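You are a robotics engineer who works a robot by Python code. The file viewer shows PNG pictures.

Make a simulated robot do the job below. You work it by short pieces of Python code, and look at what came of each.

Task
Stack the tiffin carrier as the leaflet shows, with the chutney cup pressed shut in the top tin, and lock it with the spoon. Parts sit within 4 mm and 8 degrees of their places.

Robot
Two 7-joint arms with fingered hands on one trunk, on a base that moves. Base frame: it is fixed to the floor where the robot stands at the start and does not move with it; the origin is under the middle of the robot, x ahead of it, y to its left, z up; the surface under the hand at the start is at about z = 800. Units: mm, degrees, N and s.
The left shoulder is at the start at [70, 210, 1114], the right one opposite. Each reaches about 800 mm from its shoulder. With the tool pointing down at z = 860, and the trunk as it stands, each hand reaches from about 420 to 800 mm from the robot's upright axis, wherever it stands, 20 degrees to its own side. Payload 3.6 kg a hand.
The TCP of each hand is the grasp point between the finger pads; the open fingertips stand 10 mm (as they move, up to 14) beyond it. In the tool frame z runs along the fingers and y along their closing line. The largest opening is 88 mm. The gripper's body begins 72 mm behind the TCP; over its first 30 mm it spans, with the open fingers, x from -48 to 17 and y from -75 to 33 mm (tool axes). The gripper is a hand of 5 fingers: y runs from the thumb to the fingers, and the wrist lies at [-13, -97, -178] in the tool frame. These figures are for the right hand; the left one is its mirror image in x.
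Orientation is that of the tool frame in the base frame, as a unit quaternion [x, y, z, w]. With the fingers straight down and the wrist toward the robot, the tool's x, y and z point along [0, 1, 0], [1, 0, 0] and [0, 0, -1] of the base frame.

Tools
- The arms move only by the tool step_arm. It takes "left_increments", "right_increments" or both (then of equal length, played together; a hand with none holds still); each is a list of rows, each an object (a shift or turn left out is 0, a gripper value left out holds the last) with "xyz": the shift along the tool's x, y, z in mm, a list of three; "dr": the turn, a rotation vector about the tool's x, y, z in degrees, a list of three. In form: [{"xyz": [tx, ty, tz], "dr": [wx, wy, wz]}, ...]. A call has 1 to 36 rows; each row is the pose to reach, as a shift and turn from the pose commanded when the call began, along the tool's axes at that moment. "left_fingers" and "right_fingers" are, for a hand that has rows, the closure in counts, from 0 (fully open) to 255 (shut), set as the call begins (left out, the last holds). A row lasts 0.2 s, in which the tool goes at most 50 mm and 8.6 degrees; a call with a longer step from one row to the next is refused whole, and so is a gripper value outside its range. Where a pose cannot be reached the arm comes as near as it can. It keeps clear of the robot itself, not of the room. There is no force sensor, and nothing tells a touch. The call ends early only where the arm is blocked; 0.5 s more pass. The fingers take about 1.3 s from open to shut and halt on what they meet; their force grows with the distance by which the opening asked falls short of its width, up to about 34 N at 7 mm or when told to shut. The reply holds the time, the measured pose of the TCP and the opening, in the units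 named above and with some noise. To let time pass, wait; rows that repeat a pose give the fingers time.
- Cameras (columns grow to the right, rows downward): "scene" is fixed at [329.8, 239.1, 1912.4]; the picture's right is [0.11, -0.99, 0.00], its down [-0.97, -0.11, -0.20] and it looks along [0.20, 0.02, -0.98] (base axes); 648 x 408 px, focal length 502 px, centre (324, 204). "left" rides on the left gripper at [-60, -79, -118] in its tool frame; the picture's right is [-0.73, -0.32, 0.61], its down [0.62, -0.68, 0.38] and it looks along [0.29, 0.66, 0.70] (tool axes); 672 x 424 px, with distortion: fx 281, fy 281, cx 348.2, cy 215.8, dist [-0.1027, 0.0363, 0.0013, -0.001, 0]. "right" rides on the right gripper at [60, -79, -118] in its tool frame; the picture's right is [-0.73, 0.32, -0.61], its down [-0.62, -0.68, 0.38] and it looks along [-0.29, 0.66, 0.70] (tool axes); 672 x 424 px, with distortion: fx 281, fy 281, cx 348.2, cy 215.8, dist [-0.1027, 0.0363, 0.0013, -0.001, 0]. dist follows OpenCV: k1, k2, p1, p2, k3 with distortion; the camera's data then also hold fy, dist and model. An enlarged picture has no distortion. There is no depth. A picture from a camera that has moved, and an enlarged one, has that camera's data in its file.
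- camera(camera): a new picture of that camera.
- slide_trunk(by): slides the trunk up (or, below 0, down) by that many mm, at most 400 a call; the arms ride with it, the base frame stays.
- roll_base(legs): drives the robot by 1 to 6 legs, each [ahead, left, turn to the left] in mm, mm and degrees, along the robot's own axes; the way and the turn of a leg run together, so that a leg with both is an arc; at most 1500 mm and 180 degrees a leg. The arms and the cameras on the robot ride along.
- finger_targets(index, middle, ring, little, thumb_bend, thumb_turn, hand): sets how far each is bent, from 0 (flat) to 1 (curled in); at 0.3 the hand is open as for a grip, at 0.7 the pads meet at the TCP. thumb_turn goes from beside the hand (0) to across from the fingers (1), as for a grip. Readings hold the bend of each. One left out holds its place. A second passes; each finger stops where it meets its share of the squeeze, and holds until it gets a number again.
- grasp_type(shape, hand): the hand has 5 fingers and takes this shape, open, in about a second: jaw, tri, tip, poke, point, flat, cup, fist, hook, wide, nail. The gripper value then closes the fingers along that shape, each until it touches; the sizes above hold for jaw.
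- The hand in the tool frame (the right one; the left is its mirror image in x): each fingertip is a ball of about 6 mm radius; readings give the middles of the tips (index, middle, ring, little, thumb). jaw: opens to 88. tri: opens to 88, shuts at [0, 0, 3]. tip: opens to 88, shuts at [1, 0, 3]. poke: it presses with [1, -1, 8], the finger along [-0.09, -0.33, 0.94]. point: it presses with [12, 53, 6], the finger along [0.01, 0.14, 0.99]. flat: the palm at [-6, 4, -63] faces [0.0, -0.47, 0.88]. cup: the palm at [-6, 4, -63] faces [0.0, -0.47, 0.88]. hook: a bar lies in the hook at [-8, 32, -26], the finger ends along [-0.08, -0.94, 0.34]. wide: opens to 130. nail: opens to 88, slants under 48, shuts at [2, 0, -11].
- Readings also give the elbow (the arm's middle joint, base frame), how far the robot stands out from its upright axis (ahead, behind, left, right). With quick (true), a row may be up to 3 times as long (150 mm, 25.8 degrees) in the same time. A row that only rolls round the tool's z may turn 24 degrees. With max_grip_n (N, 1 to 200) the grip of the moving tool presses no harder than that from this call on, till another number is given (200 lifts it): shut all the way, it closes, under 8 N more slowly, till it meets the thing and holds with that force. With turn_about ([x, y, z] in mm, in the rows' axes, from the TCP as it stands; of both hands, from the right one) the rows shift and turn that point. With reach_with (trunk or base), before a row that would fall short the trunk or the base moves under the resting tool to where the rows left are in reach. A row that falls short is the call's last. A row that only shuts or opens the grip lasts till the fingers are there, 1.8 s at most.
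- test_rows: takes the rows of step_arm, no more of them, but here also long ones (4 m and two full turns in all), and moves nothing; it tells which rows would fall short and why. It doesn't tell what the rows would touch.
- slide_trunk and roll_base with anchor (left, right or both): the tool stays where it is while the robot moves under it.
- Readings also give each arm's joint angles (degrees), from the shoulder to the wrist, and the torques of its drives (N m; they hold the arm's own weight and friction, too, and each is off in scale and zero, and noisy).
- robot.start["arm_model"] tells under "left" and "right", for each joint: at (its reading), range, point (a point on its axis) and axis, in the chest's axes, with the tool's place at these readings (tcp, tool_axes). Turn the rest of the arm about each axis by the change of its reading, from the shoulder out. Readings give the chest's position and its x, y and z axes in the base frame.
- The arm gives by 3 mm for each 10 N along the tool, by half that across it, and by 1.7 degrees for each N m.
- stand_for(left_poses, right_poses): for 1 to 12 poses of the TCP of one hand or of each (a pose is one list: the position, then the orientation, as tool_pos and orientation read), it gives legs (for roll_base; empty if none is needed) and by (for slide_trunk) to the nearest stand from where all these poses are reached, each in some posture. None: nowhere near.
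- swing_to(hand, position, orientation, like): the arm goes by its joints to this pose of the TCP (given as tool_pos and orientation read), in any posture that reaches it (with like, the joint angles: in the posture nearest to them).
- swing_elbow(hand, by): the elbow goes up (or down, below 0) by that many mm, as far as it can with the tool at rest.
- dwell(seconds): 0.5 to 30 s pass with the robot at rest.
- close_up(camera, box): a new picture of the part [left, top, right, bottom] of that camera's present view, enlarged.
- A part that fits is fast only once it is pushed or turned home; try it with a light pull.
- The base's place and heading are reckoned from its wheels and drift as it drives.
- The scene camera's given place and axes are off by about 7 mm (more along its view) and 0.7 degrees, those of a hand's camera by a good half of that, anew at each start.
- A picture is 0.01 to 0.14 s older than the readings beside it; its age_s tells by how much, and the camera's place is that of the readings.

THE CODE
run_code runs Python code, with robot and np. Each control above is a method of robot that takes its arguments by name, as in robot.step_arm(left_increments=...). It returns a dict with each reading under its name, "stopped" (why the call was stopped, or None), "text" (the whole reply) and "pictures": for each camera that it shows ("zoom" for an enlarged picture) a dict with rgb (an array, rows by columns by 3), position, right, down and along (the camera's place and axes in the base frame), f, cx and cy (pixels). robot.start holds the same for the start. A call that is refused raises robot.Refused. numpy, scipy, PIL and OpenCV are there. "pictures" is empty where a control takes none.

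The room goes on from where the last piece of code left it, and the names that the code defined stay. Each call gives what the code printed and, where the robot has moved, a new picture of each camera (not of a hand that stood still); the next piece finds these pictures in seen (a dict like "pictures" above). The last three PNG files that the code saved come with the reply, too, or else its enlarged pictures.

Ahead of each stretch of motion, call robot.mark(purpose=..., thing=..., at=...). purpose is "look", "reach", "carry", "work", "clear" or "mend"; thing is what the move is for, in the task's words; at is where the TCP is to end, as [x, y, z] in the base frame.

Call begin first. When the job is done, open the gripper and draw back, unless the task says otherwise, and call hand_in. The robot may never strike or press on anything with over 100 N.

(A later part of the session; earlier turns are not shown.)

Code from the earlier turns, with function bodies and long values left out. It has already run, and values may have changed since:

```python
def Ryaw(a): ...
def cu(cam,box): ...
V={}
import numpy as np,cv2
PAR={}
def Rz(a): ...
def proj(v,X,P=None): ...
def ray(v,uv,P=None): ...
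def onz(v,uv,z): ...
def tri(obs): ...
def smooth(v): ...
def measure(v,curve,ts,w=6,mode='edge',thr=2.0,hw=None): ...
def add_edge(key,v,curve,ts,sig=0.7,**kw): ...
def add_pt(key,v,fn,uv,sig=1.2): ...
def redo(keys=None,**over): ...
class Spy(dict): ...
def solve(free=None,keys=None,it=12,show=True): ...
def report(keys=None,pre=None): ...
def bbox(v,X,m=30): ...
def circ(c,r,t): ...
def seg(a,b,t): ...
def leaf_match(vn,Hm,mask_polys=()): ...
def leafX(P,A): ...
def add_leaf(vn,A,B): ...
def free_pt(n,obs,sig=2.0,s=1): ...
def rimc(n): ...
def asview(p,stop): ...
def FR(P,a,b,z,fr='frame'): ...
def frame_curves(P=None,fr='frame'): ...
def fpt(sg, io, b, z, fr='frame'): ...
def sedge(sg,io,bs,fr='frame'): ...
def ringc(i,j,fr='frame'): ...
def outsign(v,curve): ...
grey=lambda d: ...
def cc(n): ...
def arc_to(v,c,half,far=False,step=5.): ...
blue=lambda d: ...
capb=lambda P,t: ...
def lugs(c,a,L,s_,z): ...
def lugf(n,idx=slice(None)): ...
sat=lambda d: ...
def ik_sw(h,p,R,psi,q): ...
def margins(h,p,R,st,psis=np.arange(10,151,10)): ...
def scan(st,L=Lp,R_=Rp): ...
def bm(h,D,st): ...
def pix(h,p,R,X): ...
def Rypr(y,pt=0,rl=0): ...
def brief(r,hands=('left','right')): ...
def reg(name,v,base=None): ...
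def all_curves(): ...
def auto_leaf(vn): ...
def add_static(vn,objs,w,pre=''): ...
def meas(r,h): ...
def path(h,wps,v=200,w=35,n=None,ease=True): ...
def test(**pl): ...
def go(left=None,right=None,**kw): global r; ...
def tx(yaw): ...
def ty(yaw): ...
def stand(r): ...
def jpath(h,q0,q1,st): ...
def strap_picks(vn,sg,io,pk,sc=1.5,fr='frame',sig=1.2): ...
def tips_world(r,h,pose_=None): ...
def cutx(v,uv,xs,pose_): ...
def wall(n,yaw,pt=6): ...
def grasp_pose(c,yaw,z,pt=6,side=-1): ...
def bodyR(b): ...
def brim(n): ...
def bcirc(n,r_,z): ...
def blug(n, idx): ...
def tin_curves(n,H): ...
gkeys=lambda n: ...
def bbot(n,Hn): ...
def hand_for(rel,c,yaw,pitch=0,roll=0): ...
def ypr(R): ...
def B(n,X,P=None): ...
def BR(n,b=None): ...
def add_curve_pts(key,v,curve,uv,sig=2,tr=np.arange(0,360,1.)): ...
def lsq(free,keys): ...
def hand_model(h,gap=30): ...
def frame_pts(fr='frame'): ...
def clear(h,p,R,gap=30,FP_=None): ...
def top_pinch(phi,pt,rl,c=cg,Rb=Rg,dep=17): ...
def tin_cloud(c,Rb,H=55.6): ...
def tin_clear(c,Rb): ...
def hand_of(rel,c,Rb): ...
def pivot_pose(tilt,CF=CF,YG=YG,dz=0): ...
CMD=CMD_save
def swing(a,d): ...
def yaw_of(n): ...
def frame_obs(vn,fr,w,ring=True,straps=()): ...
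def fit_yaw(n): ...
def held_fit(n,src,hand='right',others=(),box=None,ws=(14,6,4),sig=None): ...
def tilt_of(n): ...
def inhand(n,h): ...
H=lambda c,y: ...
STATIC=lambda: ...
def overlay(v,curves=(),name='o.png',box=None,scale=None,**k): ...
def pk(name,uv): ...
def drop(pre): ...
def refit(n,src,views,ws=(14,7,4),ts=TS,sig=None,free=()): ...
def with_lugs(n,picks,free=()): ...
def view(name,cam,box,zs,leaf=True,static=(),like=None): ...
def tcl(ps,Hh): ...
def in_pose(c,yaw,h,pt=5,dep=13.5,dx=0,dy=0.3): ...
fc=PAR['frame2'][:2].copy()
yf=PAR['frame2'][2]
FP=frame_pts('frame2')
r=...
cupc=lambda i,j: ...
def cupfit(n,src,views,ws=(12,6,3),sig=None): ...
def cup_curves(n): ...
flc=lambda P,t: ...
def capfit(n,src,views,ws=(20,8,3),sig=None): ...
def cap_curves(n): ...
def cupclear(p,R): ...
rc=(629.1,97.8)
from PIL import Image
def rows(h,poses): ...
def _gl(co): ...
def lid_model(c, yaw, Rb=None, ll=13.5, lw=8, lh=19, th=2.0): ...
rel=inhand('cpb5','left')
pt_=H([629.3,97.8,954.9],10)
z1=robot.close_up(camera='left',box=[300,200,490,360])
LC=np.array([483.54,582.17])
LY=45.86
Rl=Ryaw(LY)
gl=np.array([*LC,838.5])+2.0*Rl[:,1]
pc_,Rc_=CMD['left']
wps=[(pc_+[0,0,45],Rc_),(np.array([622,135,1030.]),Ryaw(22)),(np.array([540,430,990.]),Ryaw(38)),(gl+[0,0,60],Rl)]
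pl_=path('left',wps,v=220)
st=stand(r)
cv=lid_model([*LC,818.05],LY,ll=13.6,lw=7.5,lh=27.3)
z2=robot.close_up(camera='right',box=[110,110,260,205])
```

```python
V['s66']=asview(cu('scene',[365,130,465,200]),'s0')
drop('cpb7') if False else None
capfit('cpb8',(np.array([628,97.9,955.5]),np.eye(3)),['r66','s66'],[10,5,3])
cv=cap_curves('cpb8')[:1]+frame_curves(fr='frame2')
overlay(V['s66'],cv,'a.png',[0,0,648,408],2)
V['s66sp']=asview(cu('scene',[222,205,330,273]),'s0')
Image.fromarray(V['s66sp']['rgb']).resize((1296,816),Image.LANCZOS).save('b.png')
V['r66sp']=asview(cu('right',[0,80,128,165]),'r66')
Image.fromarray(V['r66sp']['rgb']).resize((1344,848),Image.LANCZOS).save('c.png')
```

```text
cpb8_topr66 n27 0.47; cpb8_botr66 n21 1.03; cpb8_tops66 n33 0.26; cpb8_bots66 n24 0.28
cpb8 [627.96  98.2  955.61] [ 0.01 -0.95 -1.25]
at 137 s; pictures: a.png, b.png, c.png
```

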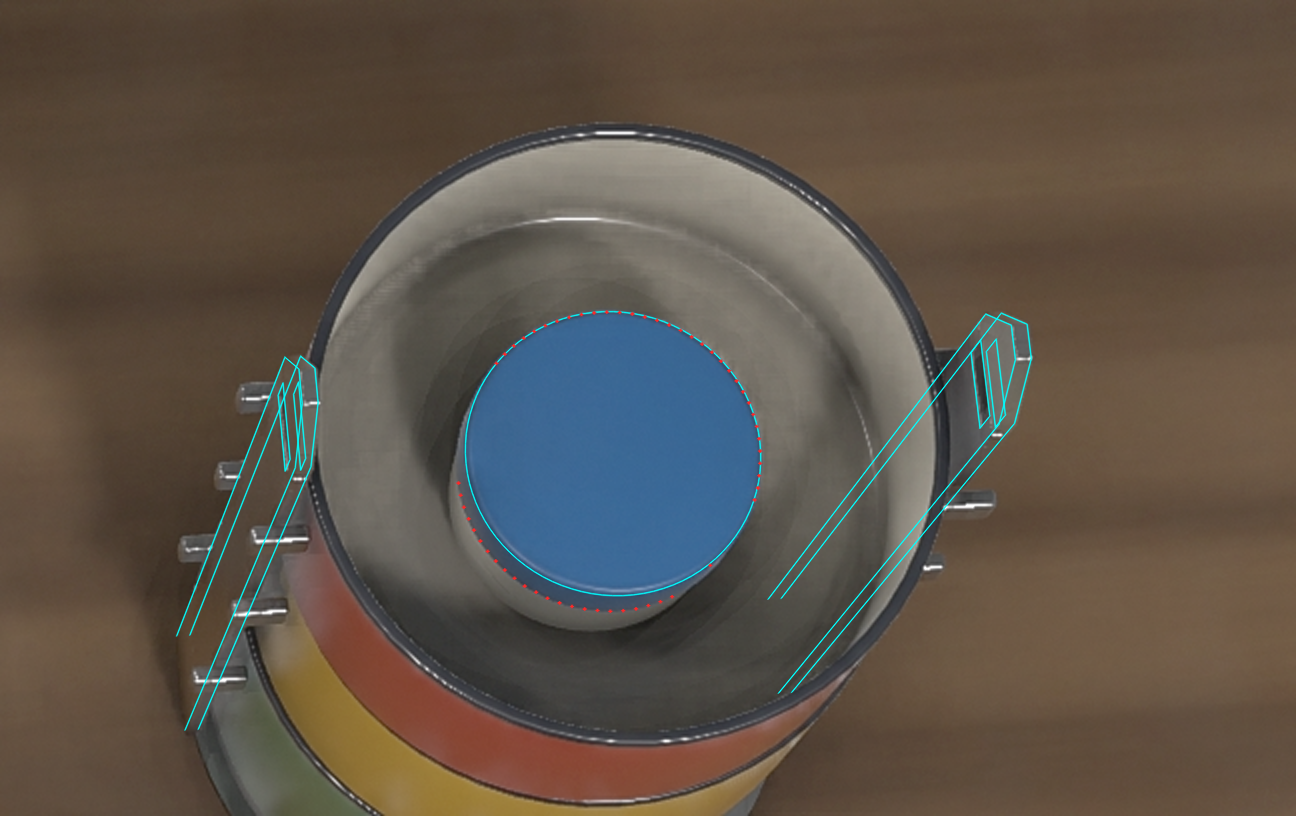

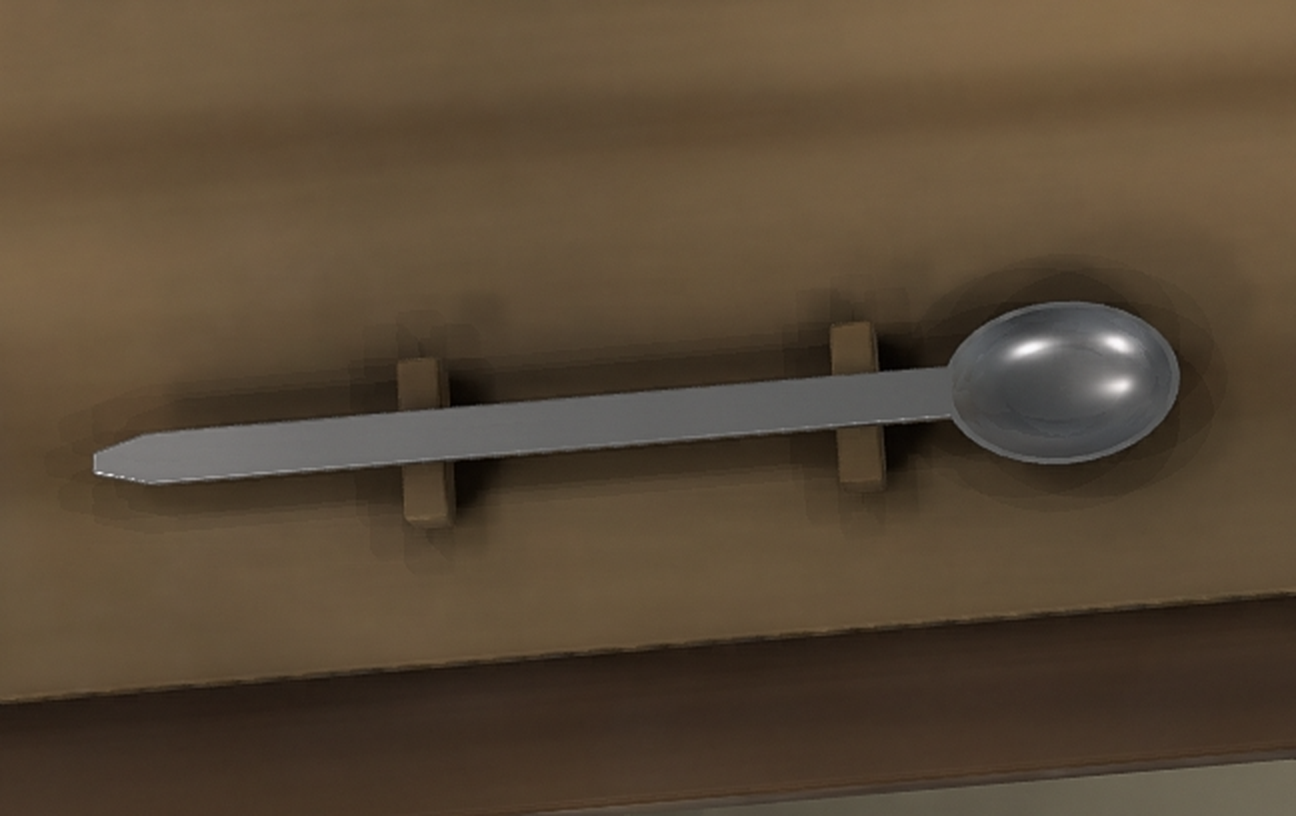

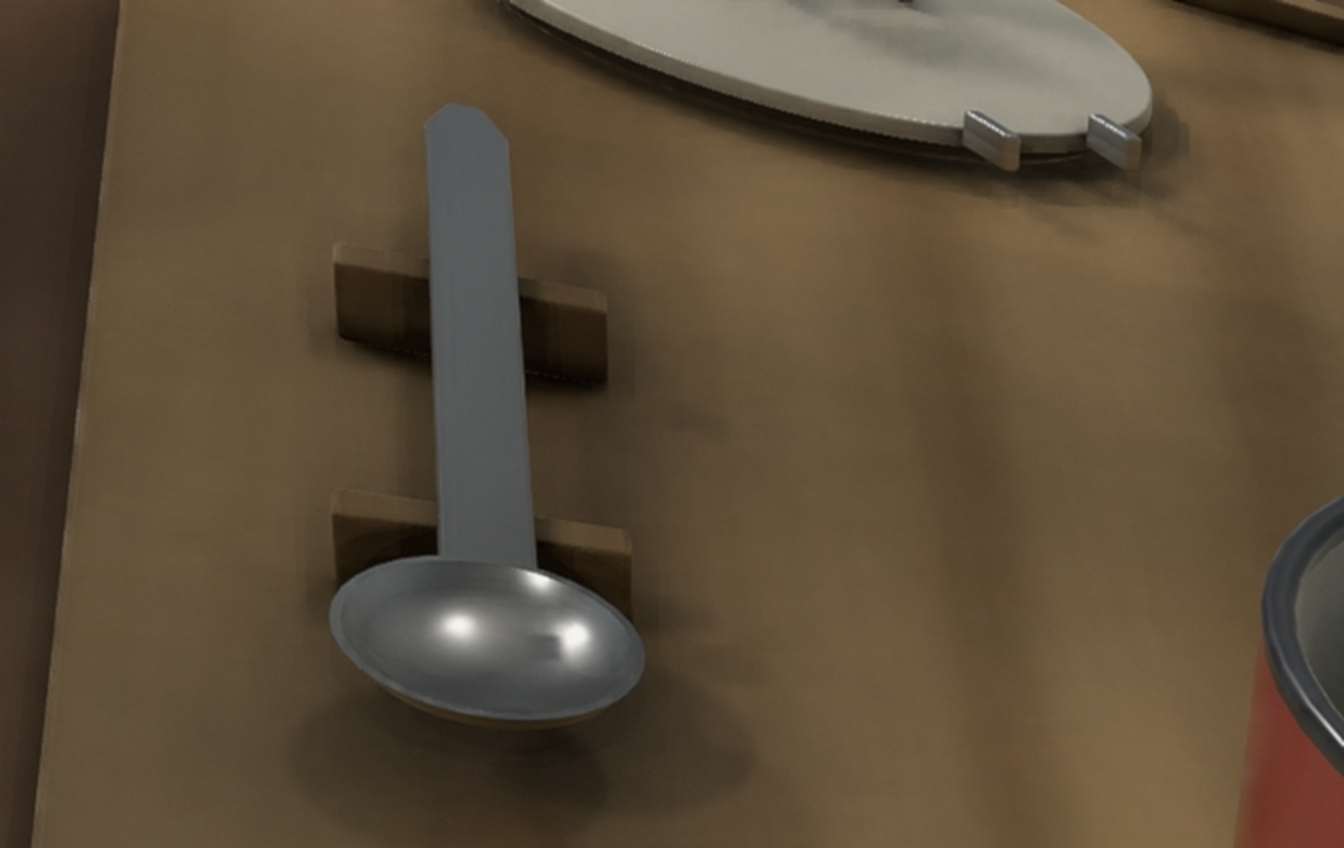

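```python
go(left=path('left',[(gl,Rl)],v=90),left_fingers=130)
go(left=[CMD['left']]*4,left_fingers=255,max_grip_n=12)
view('l67','left',[240,60,600,424],2.8,leaf=False)
cv=lid_model([*LC,818.05],LY,ll=13.6,lw=7.5,lh=27.3)
overlay(V['l67'],cv,'a.png',bbox(V['l67'],cv,40))
V['r67lid']=asview(cu('right',[34,44,130,105]),'r66')
overlay(V['r67lid'],cv,'b.png',[0,0,672,424],2)
```

```text
t 138.0 stopped None
left [485.0, 583.3, 840.9] ypr [45.8   0.02 -0.26] gap 41.8 q [88.8, 67.9, -124.5, 108.3, 32.5, -58.3, 105.3] 
   tq [9.12, 0.43, 4.18, 0.05, -0.31, -0.04, 0.07] tips [[-0.2, 27.5, 2.2], [7.9, -2.5, -39.2], [20.6, -6.2, -46.5], [31.0, -6.7, -52.2], [0.3, -27.8, 2.2]] bend [0.51, 0.93, 0.95, 0.96, 0.52, 1.0]
robot [68.0, 121.8, 9.6] chest [72.6, 123.1, 1202.0]
   err left [ 0.07 -0.31  2.4 ] [-0.19 -0.17 -0.06]
t 140.0 stopped None
left [485.1, 583.4, 840.8] ypr [45.8   0.02 -0.26] gap 23.6 q [88.8, 67.9, -124.4, 108.2, 32.5, -58.3, 105.3] 
   tq [9.85, 0.77, 4.16, 0.37, -0.35, -0.08, 0.05] tips [[-1.3, 17.0, 3.0], [7.4, -3.2, -46.4], [20.4, -6.6, -51.3], [29.1, -7.2, -56.2], [-0.4, -17.6, 1.9]] bend [0.6, 0.98, 0.99, 1.0, 0.59, 1.0]
robot [68.0, 121.8, 9.6] chest [72.6, 123.2, 1202.0]
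   err left [ 0.17 -0.21  2.3 ] [-0.19 -0.17 -0.06]
l67 [0. 0. 0. 0. 0. 0.]
leaf_l0 n150 0.12; leaf_r0 n184 0.08; rim_green_s0 n64 0.40; rim_green_l0 n64 0.24; rim_yellow_s0 n66 0.33; rim_yellow_l0 n72 0.18; rim_yellow_r0 n30 0.26; rim_red_s0 n60 0.38; rim_red_l0 n24 0.16; fr_r0a_0 n2 0.67; fr_r0a_1 n2 0.87; fr_r0a_2 n2 0.66; fr_r0a_3 n2 1.60; fr_r0a_8 n2 1.38; fr_r0a_9 n2 1.39; fr_r0a_10 n2 0.74; fr_r0a_11 n2 2.14; fr_r0a_12 n2 1.68; fr_r0a_13 n2 1.42; fr_r0b_0 n2 0.18; fr_r0b_1 n2 1.61; fr_r0b_2 n2 1.00; fr_r0b_3 n2 1.26; fr_r0b_4 n2 0.58; fr_r0b_5 n2 0.10; fr_r0b_6 n2 0.79; fr_r0b_7 n2 1.12; fr_s0_0 n4 0.13; fr_l0_0 n2 0.18; fr_l0_1 n2 1.35; fr_l0_2 n2 1.60; fr_l0_3 n2 0.96; fr_l0_4 n2 0.35; fr_l0_5 n2 0.28; ringi_s0 n49 0.15; plate_s0 n25 0.09; ringi_l0 n44 0.14; plate_l0 n25 0.07; ringi_r0c n54 0.08; plate_r0c n25 0.07; cap_s0cup n35 0.36; capb_s0cup n30 0.45; cup_s0cup n72 0.16; cups_s0cup n35 0.13; cap_l0cup n35 0.13; capb_l0cup n31 0.10; cup_l0cup n35 0.36; cups_l0cup n35 0.31; lid_s0 n42 0.16; lug_green n8 0.92; lug_yellow n8 0.67; lug_red n8 0.65; lug_y_r0 n4 0.86; lug_y_l0 n6 0.41; lug_lid n8 0.84; rim_green_l1 n72 0.26; rim_yellow_l1 n72 0.19; rim_red_l1 n68 0.22; cap_l1 n33 0.08; capb_l1 n27 0.09; lid_l1 n37 0.08; rim_green_r1 n52 0.23; rim_yellow_r1 n67 0.21; rim_red_r1 n19 0.42; cap_r1 n33 0.14; capb_r1 n27 0.30; leaf_l1 n66 0.07; leaf_r1 n156 0.07; ringi_r1 n39 0.18; lid_s1 n37 0.09; rim_green_l2 n66 0.75; rim_yellow_l2 n25 0.25; rim_red_l2 n38 0.34; lid_l2 n28 0.24; rim_green_r2 n67 0.39; rim_yellow_r2 n44 0.30; rim_red_r2 n70 0.33; cap_r2 n33 0.22; capb_r2 n27 0.17; leaf_r2 n174 0.06; ringi_r2 n46 0.13; fr_r2b_-11 n24 0.76; fr_r2b_-10 n8 1.00; fr_r2c_10 n24 0.68; lug_g_l2 n4 1.09; rim_green_l3 n39 0.34; g1_lug n4 5.08; g1_lugr n4 2.57; g1_rim n50 4.34;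 g1_bot n23 2.46; g1_rimr n28 1.83; g2_lug n4 1.17; g2_lugs n4 3.07; g2_lugr n2 2.50; leaf_l5 n62 0.09; g2_riml5 n72 6.50; g2_rimr5 n56 2.99; g2_rims5 n40 4.86; g2_rimr6 n36 10.45; g3_riml7 n65 6.30; g3_rims7 n22 4.82; g4_lug n4 4.62; g4_lugr n4 8.40; g4_rimr8 n39 13.08; g4_rims8b n59 4.36; g5_rims9 n37 5.13; g5_rimr9 n38 11.15; g5_riml9 n36 8.76; g5_lugl n4 6.50; g5_lugr n4 6.43; frame2_ringl9f n72 0.21; frame2_ringr9f n54 0.32; frame2_sr9f-111 n24 0.70; frame2_sr9f-10-1 n25 0.47; g6_rimr10 n52 7.84; g6_riml10 n9 4.50; g6_rims10 n24 2.11; g6_lugr n4 7.03; g6_lugs n4 1.21; g7_rimr_g7 n52 11.38; g8_rimr_g8 n52 11.40; g9_rimr_g9 n51 11.51; g9_lug n4 10.08; g10_rimr_g10 n51 12.00; g10_lug n4 9.57; rim_yellow_l11 n58 0.23; cap_l11 n33 0.14; capb_l11 n3 0.20; rim_yellow_r11 n72 0.22; cap_r11 n15 0.16; capb_r11 n15 0.19; leaf_l11 n122 0.15; leaf_r11 n156 0.11; frame2_ringl11 n57 0.56; frame2_sl11111 n25 0.71; frame2_sl1110-1 n23 0.81; frame2_sl11-101 n25 0.28; frame2_sl11-11-1 n25 0.37; frame2_ringr11 n36 0.30; g11_riml11 n56 1.61; g11_rimr11 n52 2.83; g11_lugl n4 3.98; g11_lugr n4 4.21; leaf_r12 n20 0.03; rim_yellow_l12w n58 0.22; cap_l12w n33 0.10; capb_l12w n3 0.20; leaf_l12w n126 0.08; rim_yellow_r12w n68 0.25; leaf_r12w n180 0.12; g12_riml12w n57 1.25; g12_rimr12w n52 3.13; g12_lug0 n4 6.30; g12_lug1 n4 3.12; frame3_ringl12w n60 0.67; frame3_sl12w111 n25 0.44; frame3_sl12w10-1 n25 1.02; frame3_sl12w-101 n23 0.16; frame3_sl12w-11-1 n25 0.15; frame3_ringr12w n32 0.25; rim_yellow_l13 n58 0.21; cap_l13 n33 0.03; capb_l13 n3 0.13; leaf_l13 n126 0.06; leaf_r13 n68 0.10; g13_riml13 n41 1.65; g13_rimr13 n55 3.36; rim_red_r14 n12 0.17; cap_r14 n33 0.18; capb_r14 n27 0.16; rim_yellow_r14 n33 0.37; leaf_r14 n148 0.07; rim_yellow_l14 n54 0.32; g14_rimr14 n61 0.83; leaf_l15 n102 0.06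; y1_riml15 n51 1.43; y1_lug0 n4 4.06; cap_r16 n33 0.21; capb_r16 n27 0.20; leaf_r16 n152 0.04; leaf_l16 n156 0.06; y2_riml16 n52 1.81; y2_rimr16 n57 0.94; cap_r17 n24 0.13; capb_r17 n12 0.10; leaf_r17 n150 0.06; leaf_l17 n98 0.06; y3_riml17 n52 1.00; y3_rimr17 n43 0.60; rim_red_l18 n54 1.23; rd1_riml19 n52 0.83; rd1_lug0 n4 2.09; cap_r20 n27 0.21; capb_r20 n12 0.02; leaf_r20 n152 0.05; leaf_l20 n136 0.05; rd2_riml20 n52 0.87; rd2_rimr20 n57 0.56; leaf_r21 n156 0.05; leaf_l21 n142 0.07; rd3_riml21 n52 0.46; rd3_rimr21 n50 1.06; cap_l22 n33 0.08; capb_l22 n27 0.06; leaf_l22 n18 0.11; leaf_r22 n158 0.05; rd4_rimr22 n67 1.04; cup_l22c n33 0.25; cups_l22c n25 0.23; cap_l24 n33 0.07; capb_l24 n27 0.11; cp1_a n10 0.73; cp1_b n6 1.34; leaf_r25 n158 0.06; leaf_l25 n170 0.06; rd5_rimr25 n57 0.57; rd5_riml25 n53 0.34; cp2_a n6 2.07; cp2_b n4 0.91; cp2_c n7 1.16; cp2_d n5 0.64; rdf_a n4 2.51; rdf_b n3 1.09; rdf_c n4 1.71; leaf_r26 n158 0.05; leaf_l26 n122 0.05; cap_l27 n23 0.13; capb_l27 n22 0.07; leaf_l27 n24 0.16; leaf_r27 n158 0.07; leaf_l28 n32 0.12; cpa1_topl28 n17 0.22; cpa1_botl28 n21 0.02; leaf_r29 n158 0.08; leaf_l29 n162 0.08; rd6_rimr29 n60 1.05; rd6_riml29 n47 0.58; cpa2_topl29 n17 0.27; cpa2_botl29 n19 0.21; cpa2_topr29 n29 1.75; cpa2_botr29 n20 0.19; leaf_r60 n156 0.08; leaf_l60 n148 0.06; cpb1_topr60 n25 0.57; cpb1_botr60 n19 0.24; cpb1_topl60 n16 0.18; cpb1_botl60 n18 0.23; leaf_r61 n160 0.07; leaf_l61 n148 0.07; cpb2_topr61 n26 0.46; cpb2_botr61 n19 0.57; cpb2_topl61 n17 0.27; cpb2_botl61 n18 0.22; leaf_r62 n156 0.06; leaf_l62 n148 0.06; cpb3_topr62 n26 0.31; cpb3_botr62 n18 1.11; cpb3_topl62 n16 0.55; cpb3_botl62 n17 0.26; rd60_rimr60 n50 0.81; rd60_riml60 n51 0.65; rd61_rimr61 n50 0.86; rd61_riml61 n47 0.59; rd62_rimr62 n49 1.14; rd62_riml62 n49 0.83; leaf_r63 n158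 0.06; leaf_l63 n146 0.06; cpb4_topr63 n24 0.50; cpb4_botr63 n17 1.03; cpb4_topl63 n17 0.49; cpb4_botl63 n16 0.31; leaf_r64 n158 0.06; leaf_l64 n156 0.06; cpb5_topr64 n27 0.07; cpb5_botr64 n25 0.06; cpb5_topl64 n18 0.27; cpb5_botl64 n20 0.02; leaf_r65 n158 0.05; leaf_l65 n172 0.07; cpb6_topr65 n26 0.30; cpb6_botr65 n17 0.95; cpb6_topl65 n16 0.47; cpb6_botl65 n18 0.22; lid_l66 n30 0.03; leaf_r66 n158 0.06; cpb7_topr66 n27 0.29; cpb7_botr66 n21 0.99; cpb8_topr66 n27 0.47; cpb8_botr66 n21 1.03; cpb8_tops66 n33 0.26; cpb8_bots66 n24 0.28
at 140 s; pictures: scene, left, a.png, b.png
```

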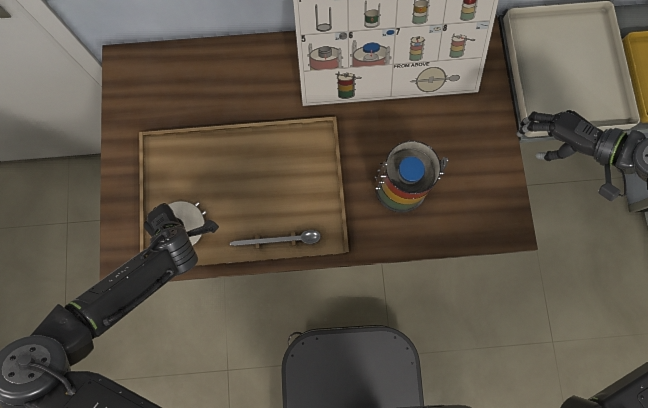

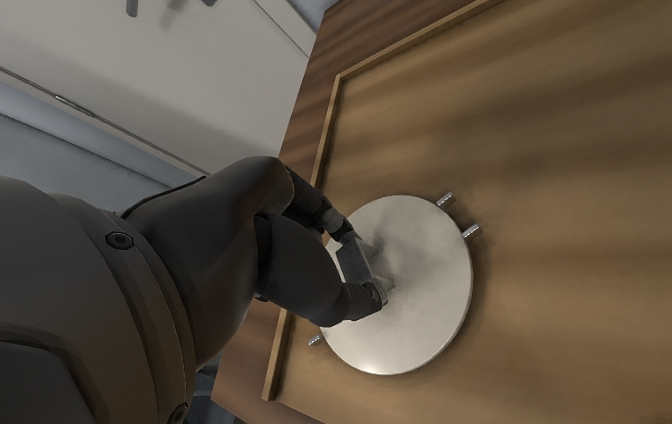

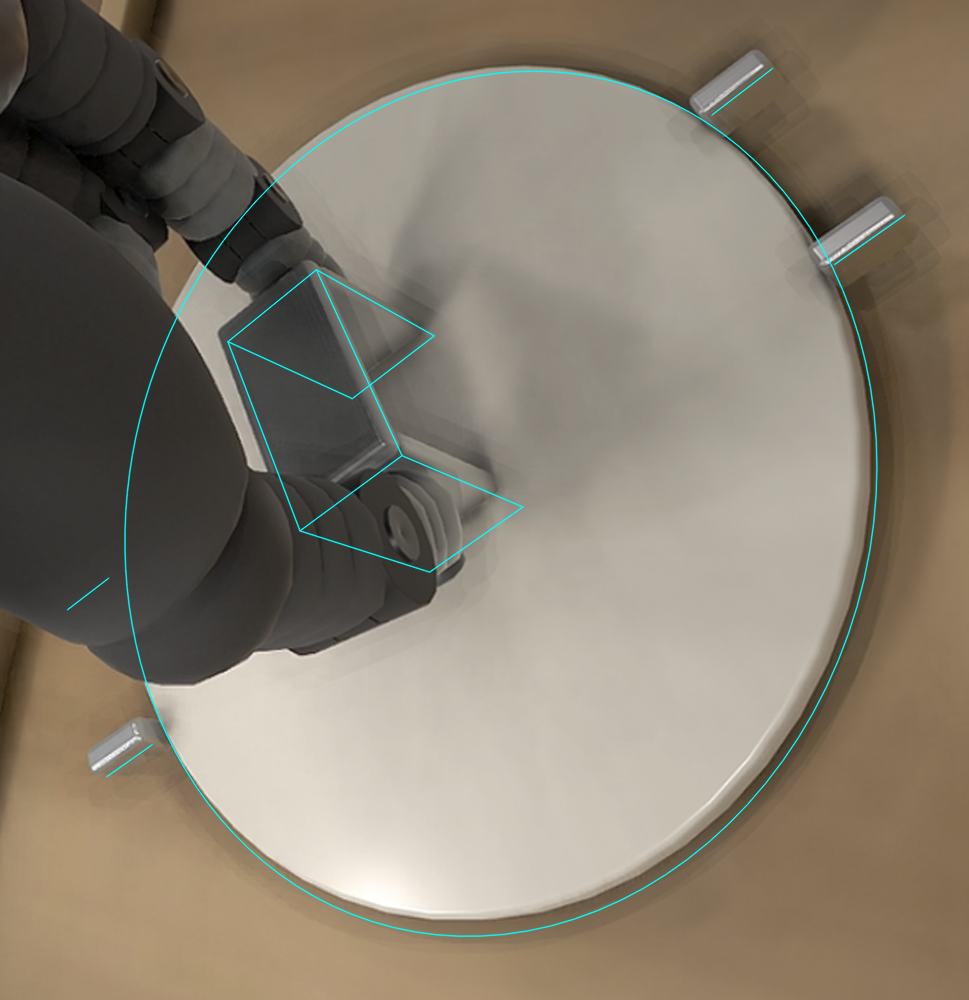

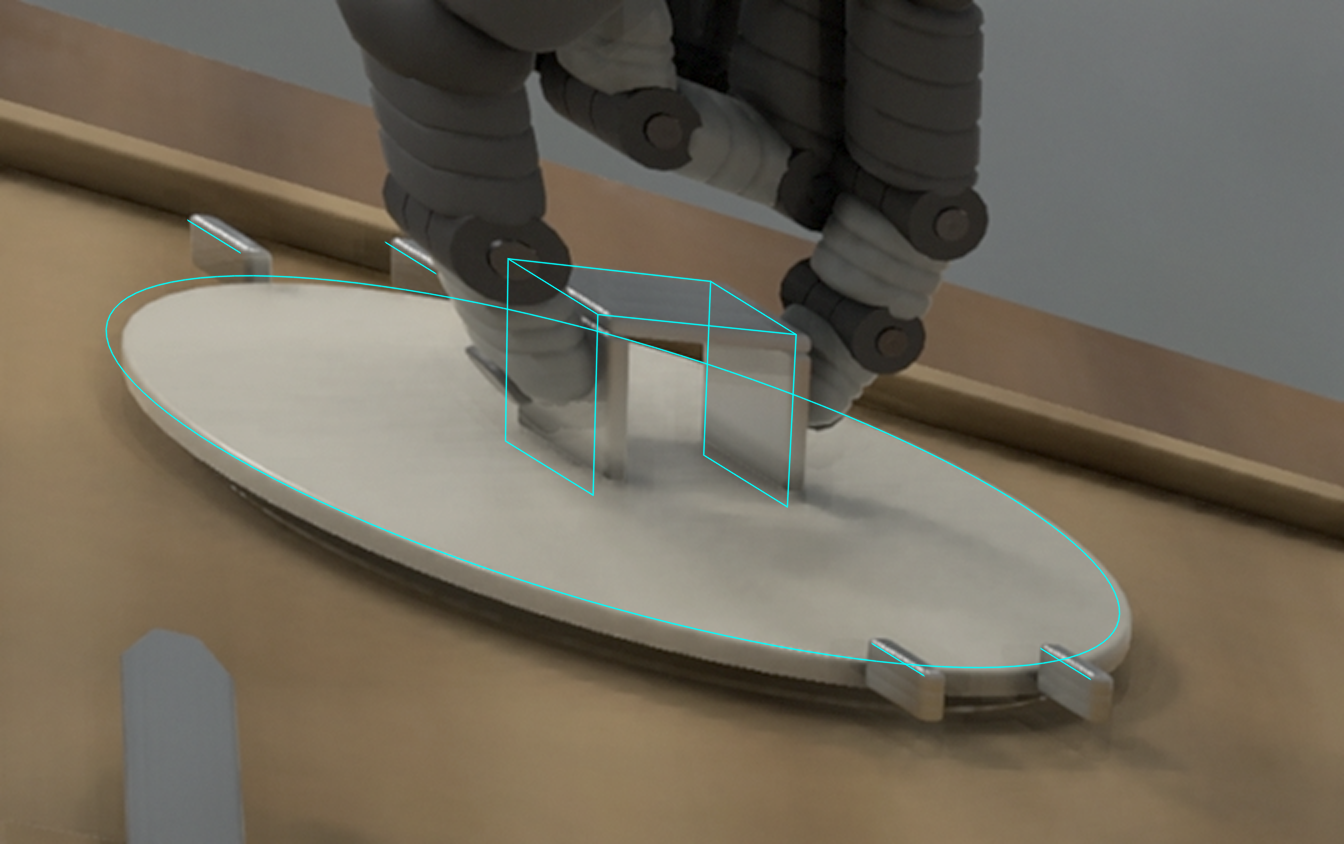

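```python
fc_=PAR['frame2']; print(fc_,fc,yf)
pc_,Rc_=CMD['left']
Rf=Ryaw(9.8)
hov=np.array([629.5,97.9,1020+23.])+0.3*Rf[:,1]
wps=[(pc_+[0,0,70],Rc_),(np.array([540,420,1040.]),Ryaw(33)),(np.array([612,170,1062.]),Ryaw(14)),(hov,Rf)]
pl_=path('left',wps,v=190)
print(len(pl_))
for p_,R_ in pl_:
    c_=p_-[0,0,23+10]
    d_=FP-c_; rr=np.hypot(d_[:,0],d_[:,1]); dd=np.hypot(np.maximum(rr-64,0),np.maximum(-d_[:,2],0)*(d_[:,2]<0))
    print(p_,ypr(R_),round(dd.min(),1))
test(left=pl_)
```

```text
[629.44  97.75   9.81] [629.56  97.94] 9.799538626931183
18
[484.93 583.61 859.2 ] [45.86  0.    0.  ] 383.7
[486.34 579.43 890.88] [45.86  0.    0.  ] 379.3
[491.48 564.15 920.53] [44.54  0.    0.  ] 363.2
[500.12 538.5  944.76] [42.31  0.    0.  ] 336.1
[509.67 510.12 967.56] [40.08  0.    0.  ] 306.2
[519.22 481.75 990.37] [37.85  0.    0.  ] 276.3
[ 528.76  453.38 1013.17] [35.62  0.    0.  ] 246.4
[ 538.51  423.16 1031.23] [33.39  0.    0.  ] 214.7
[ 548.58  390.01 1041.81] [30.74  0.    0.  ] 180.4
[ 558.92  354.29 1045.78] [28.01  0.    0.  ] 143.6
[ 569.3   318.26 1048.95] [25.27  0.    0.  ] 106.8
[ 579.68  282.22 1052.12] [22.53  0.    0.  ] 70.9
[ 590.06  246.19 1055.3 ] [19.79  0.    0.  ] 38.4
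[ 600.44  210.15 1058.47] [17.05  0.    0.  ] 26.5
[ 610.37  174.29 1058.28] [14.31  0.    0.  ] 26.3
[ 619.69  138.67 1053.33] [12.17  0.    0.  ] 21.3
[ 626.3   112.11 1046.73] [10.63  0.    0.  ] 14.7
[ 629.8    97.95 1043.  ] [9.8 0.  0. ] 11.0
every row is in reach
left fingertips at the last pose, as now bent (base frame): [[646.0, 100.0, 1040.0], [625.0, 104.0, 1089.0], [620.0, 116.0, 1094.0], [617.0, 126.0, 1099.0], [612.0, 95.0, 1041.0]]
at 140 s; pictures: scene
```

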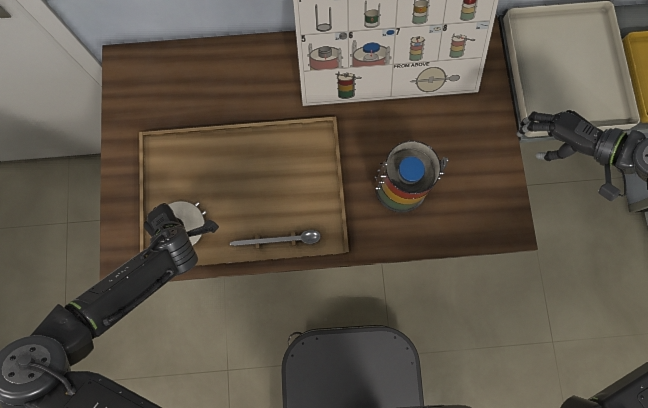

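```python
robot.mark(purpose='carry',thing='lid',at=[629.8,97.9,991.5])
go(left=pl_)
view('r68','right',[60,40,440,320],3.5,like='r29')
view('l68','left',[240,0,600,424],2.8)
cv=lid_model(hov-[0,0,23]-0.3*Rf[:,1],9.8,ll=13.6,lw=7.5,lh=27.3)
overlay(V['l68'],cv+frame_curves(fr='frame2'),'a.png',bbox(V['l68'],cv,90))
overlay(V['r68'],cv+frame_curves(fr='frame2'),'b.png',bbox(V['r68'],cv,90))
```

```text
t 144.9 stopped None
left [630.4, 96.7, 1042.0] ypr [10.07 -0.06 -0.25] gap 23.5 q [106.6, -2.2, -106.4, 81.5, 70.9, -72.4, 90.0] 
   tq [15.62, 2.78, 4.51, -1.85, -0.48, 0.06, 0.03] tips [[-1.3, 17.0, 3.0], [7.3, -2.4, -49.3], [20.5, -3.6, -55.0], [30.8, -5.0, -59.2], [-1.0, -17.7, 2.0]] bend [0.6, 1.0, 1.0, 1.0, 0.59, 1.0]
robot [68.0, 121.8, 9.6] chest [73.9, 121.3, 1202.3]
   err left [ 0.6  -1.25 -1.  ] [-0.24 -0.1   0.27]
leaf r68 75
leaf r68 79
r68 [-0.04  0.38  0.11 -0.   -0.02  0.03]
leaf_r68 n158 0.05
leaf l68 88
leaf l68 91
l68 [-0.46  0.11  0.25  0.02  0.    0.02]
leaf_l68 n182 0.05
at 145 s; pictures: scene, left, a.png, b.png
```

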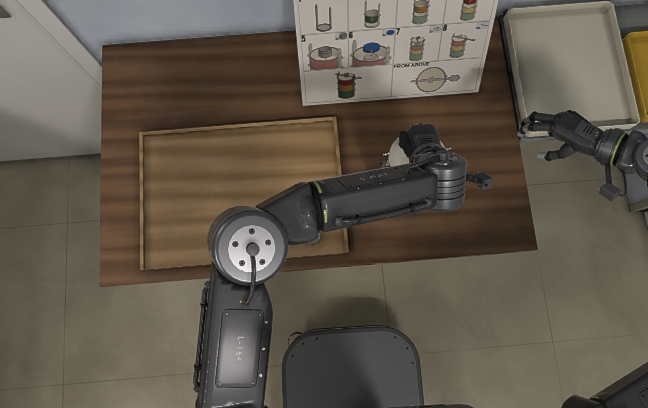

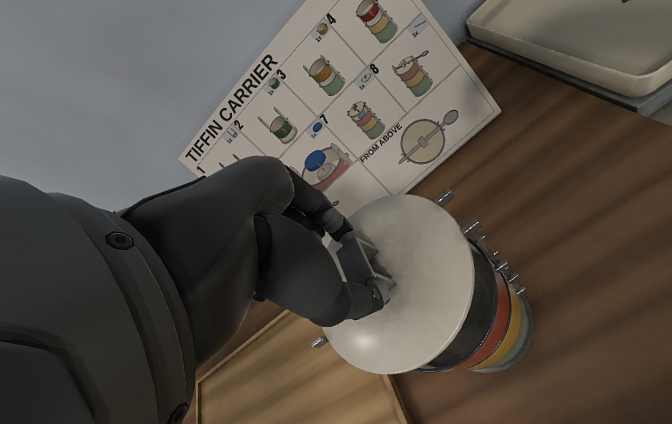

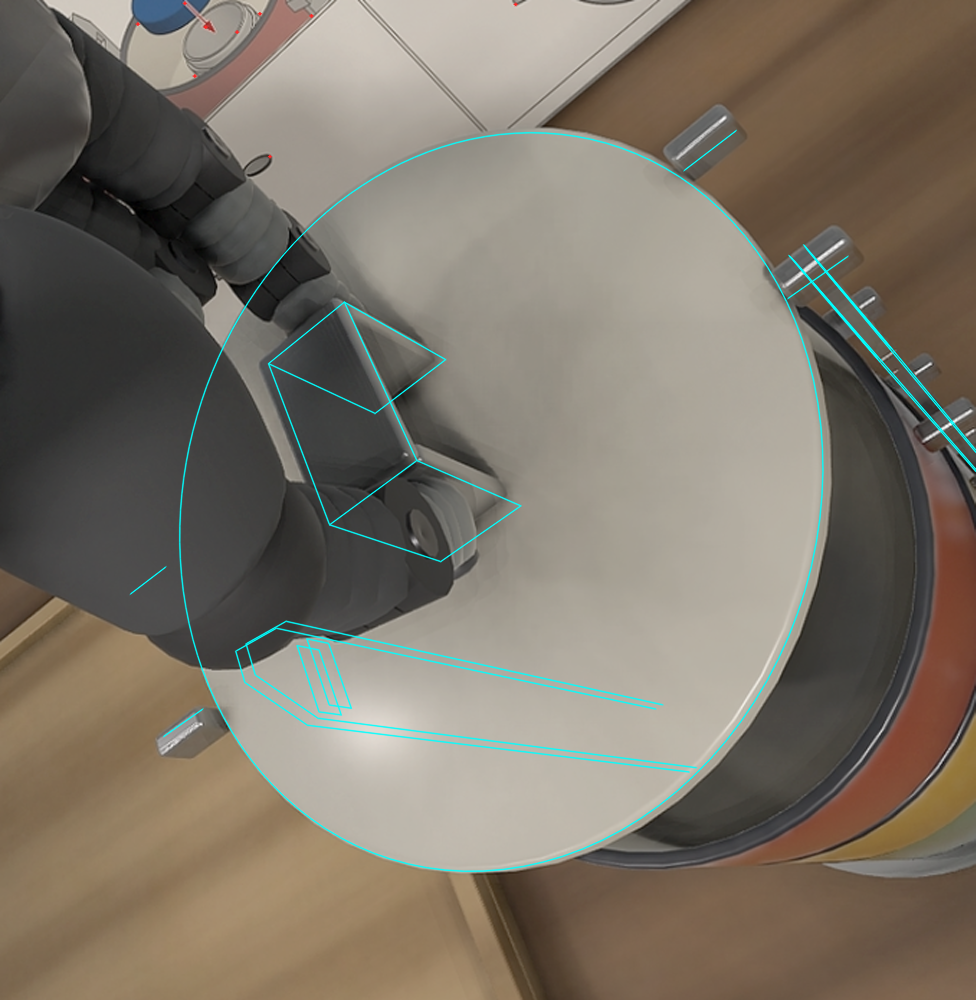

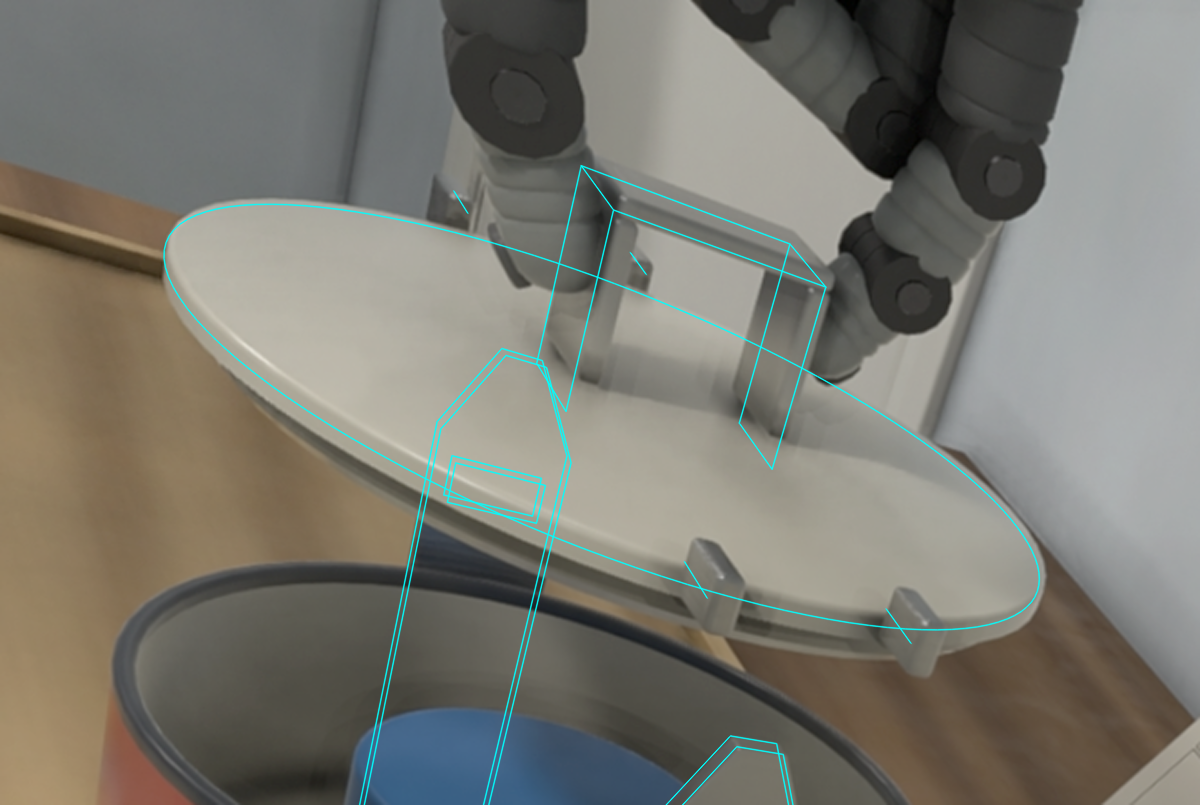

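```python
from scipy.optimize import least_squares as _ls
from scipy.ndimage import map_coordinates as _mc, gaussian_filter as _gf
def box_edges(x0,x1,y0,y1,z0,z1):
    return [np.array([[x0,y0,z1],[x1,y0,z1],[x1,y1,z1],[x0,y1,z1],[x0,y0,z1]],float),np.array([[x0,y0,z0],[x1,y0,z0],[x1,y1,z0],[x0,y1,z0],[x0,y0,z0]],float)]+[np.array([[x,y,z0],[x,y,z1]],float) for x in (x0,x1) for y in (y0,y1)]
def lid_body():
    a=np.radians(np.arange(0,361,3))
    cs=[np.c_[54.74*np.cos(a),54.74*np.sin(a),0*a]]
    for sx in(1,-1):
        for sy in (1,-1):
            cs+=box_edges(sx*11.2,sx*14.2,sy*53.3,sy*63.3,-4.5,3.2)
    cs+=box_edges(-13.6,13.6,-7.5,7.5,24.5,27.3)
    return cs
def place(cs,c,Rb): return [np.asarray(c)+x@Rb.T for x in cs]
cv=place(lid_body(),[*LC,818.05],Rz(LY))
overlay(V['l66'],cv,'a.png',bbox(V['l66'],cv,20)); overlay(V['r64lid'],cv,'b.png',[0,0,672,424],2)
```

```text
at 145 s; pictures: a.png, b.png
```

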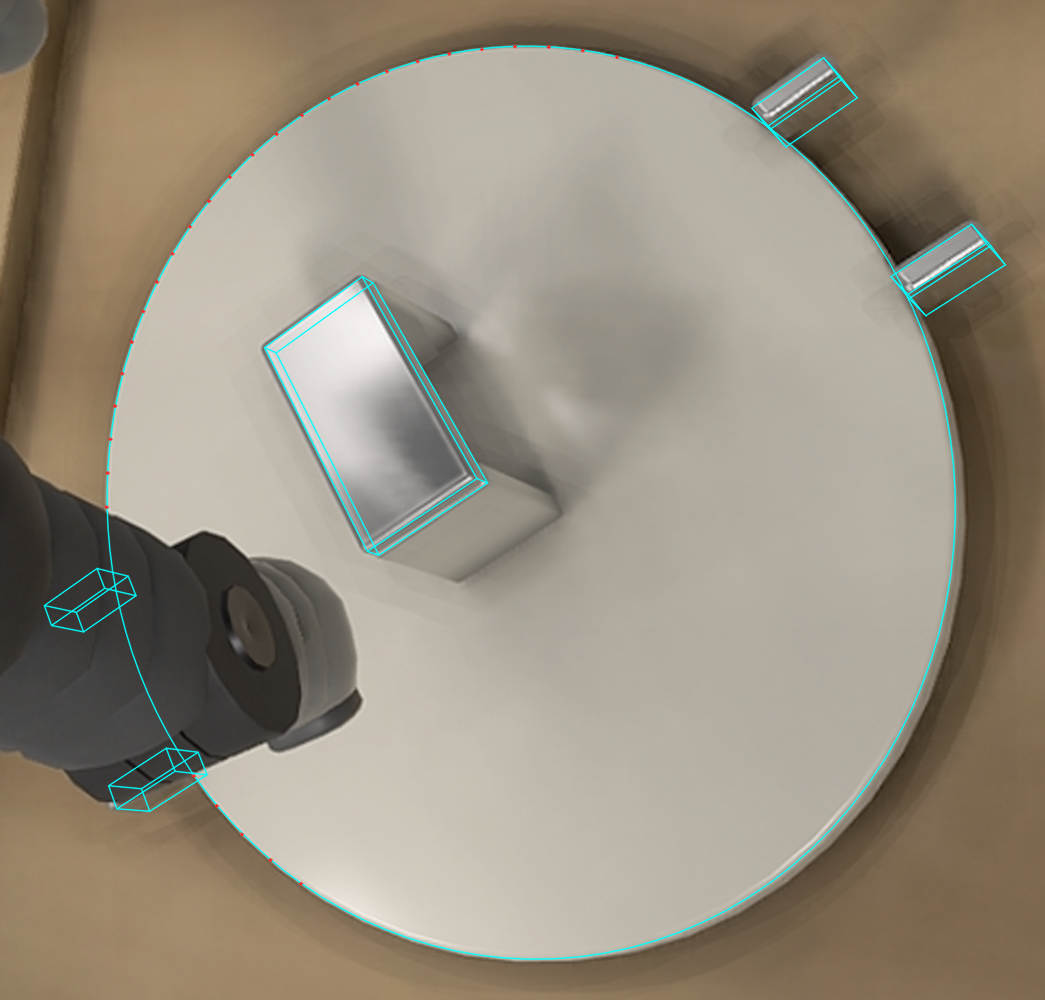

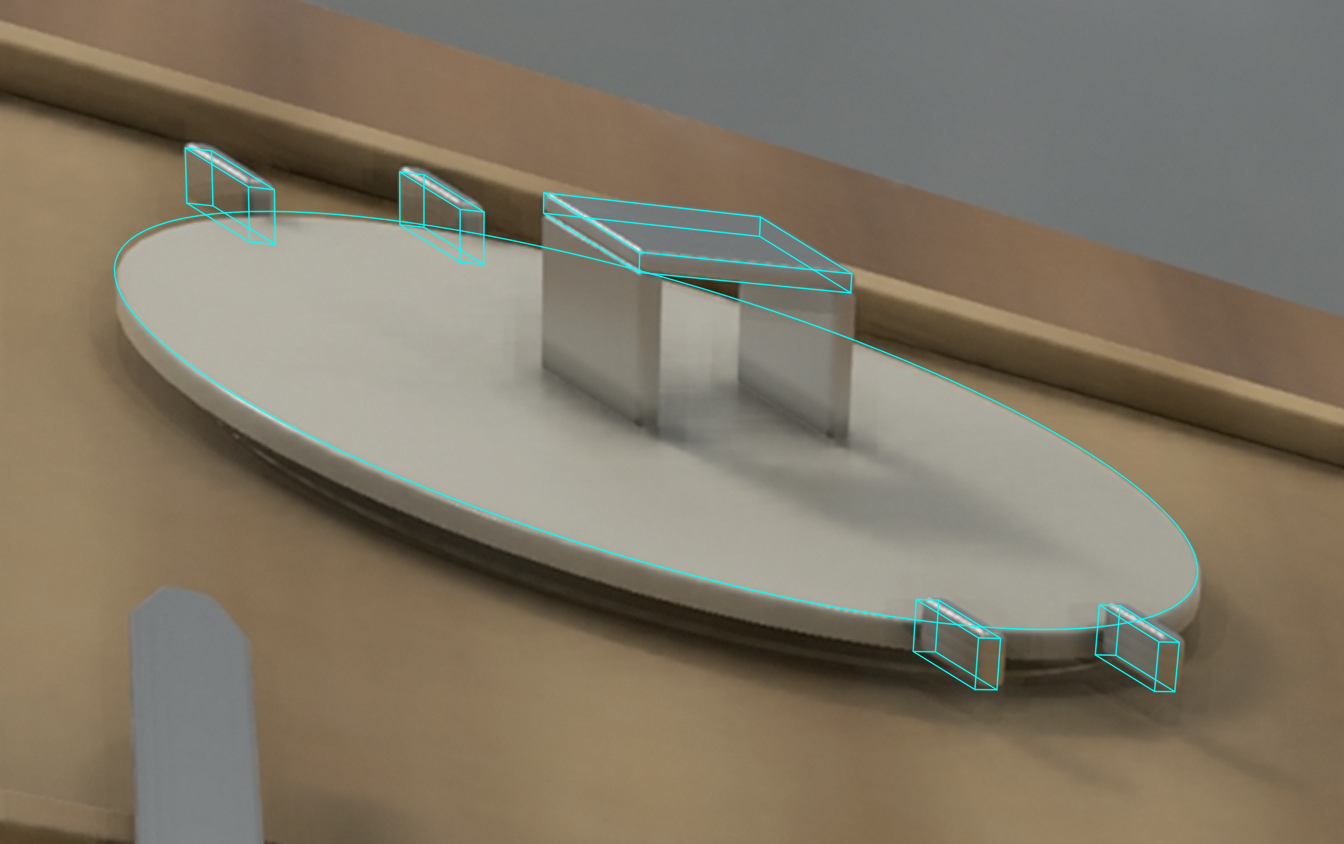

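```python
V['r68lid']=asview(cu('right',[112,32,272,133]),'r68')
Image.fromarray(V['r68lid']['rgb']).resize((1344,848),Image.LANCZOS).save('a.png')
V['l68a']=asview(cu('left',[400,170,527,250]),'l68')
Image.fromarray(V['l68a']['rgb']).resize((1344,848),Image.LANCZOS).save('b.png')
V['l68b']=asview(cu('left',[290,300,417,380]),'l68')
Image.fromarray(V['l68b']['rgb']).resize((1344,848),Image.LANCZOS).save('c.png')
```

```text
at 145 s; pictures: a.png, b.png, c.png
```

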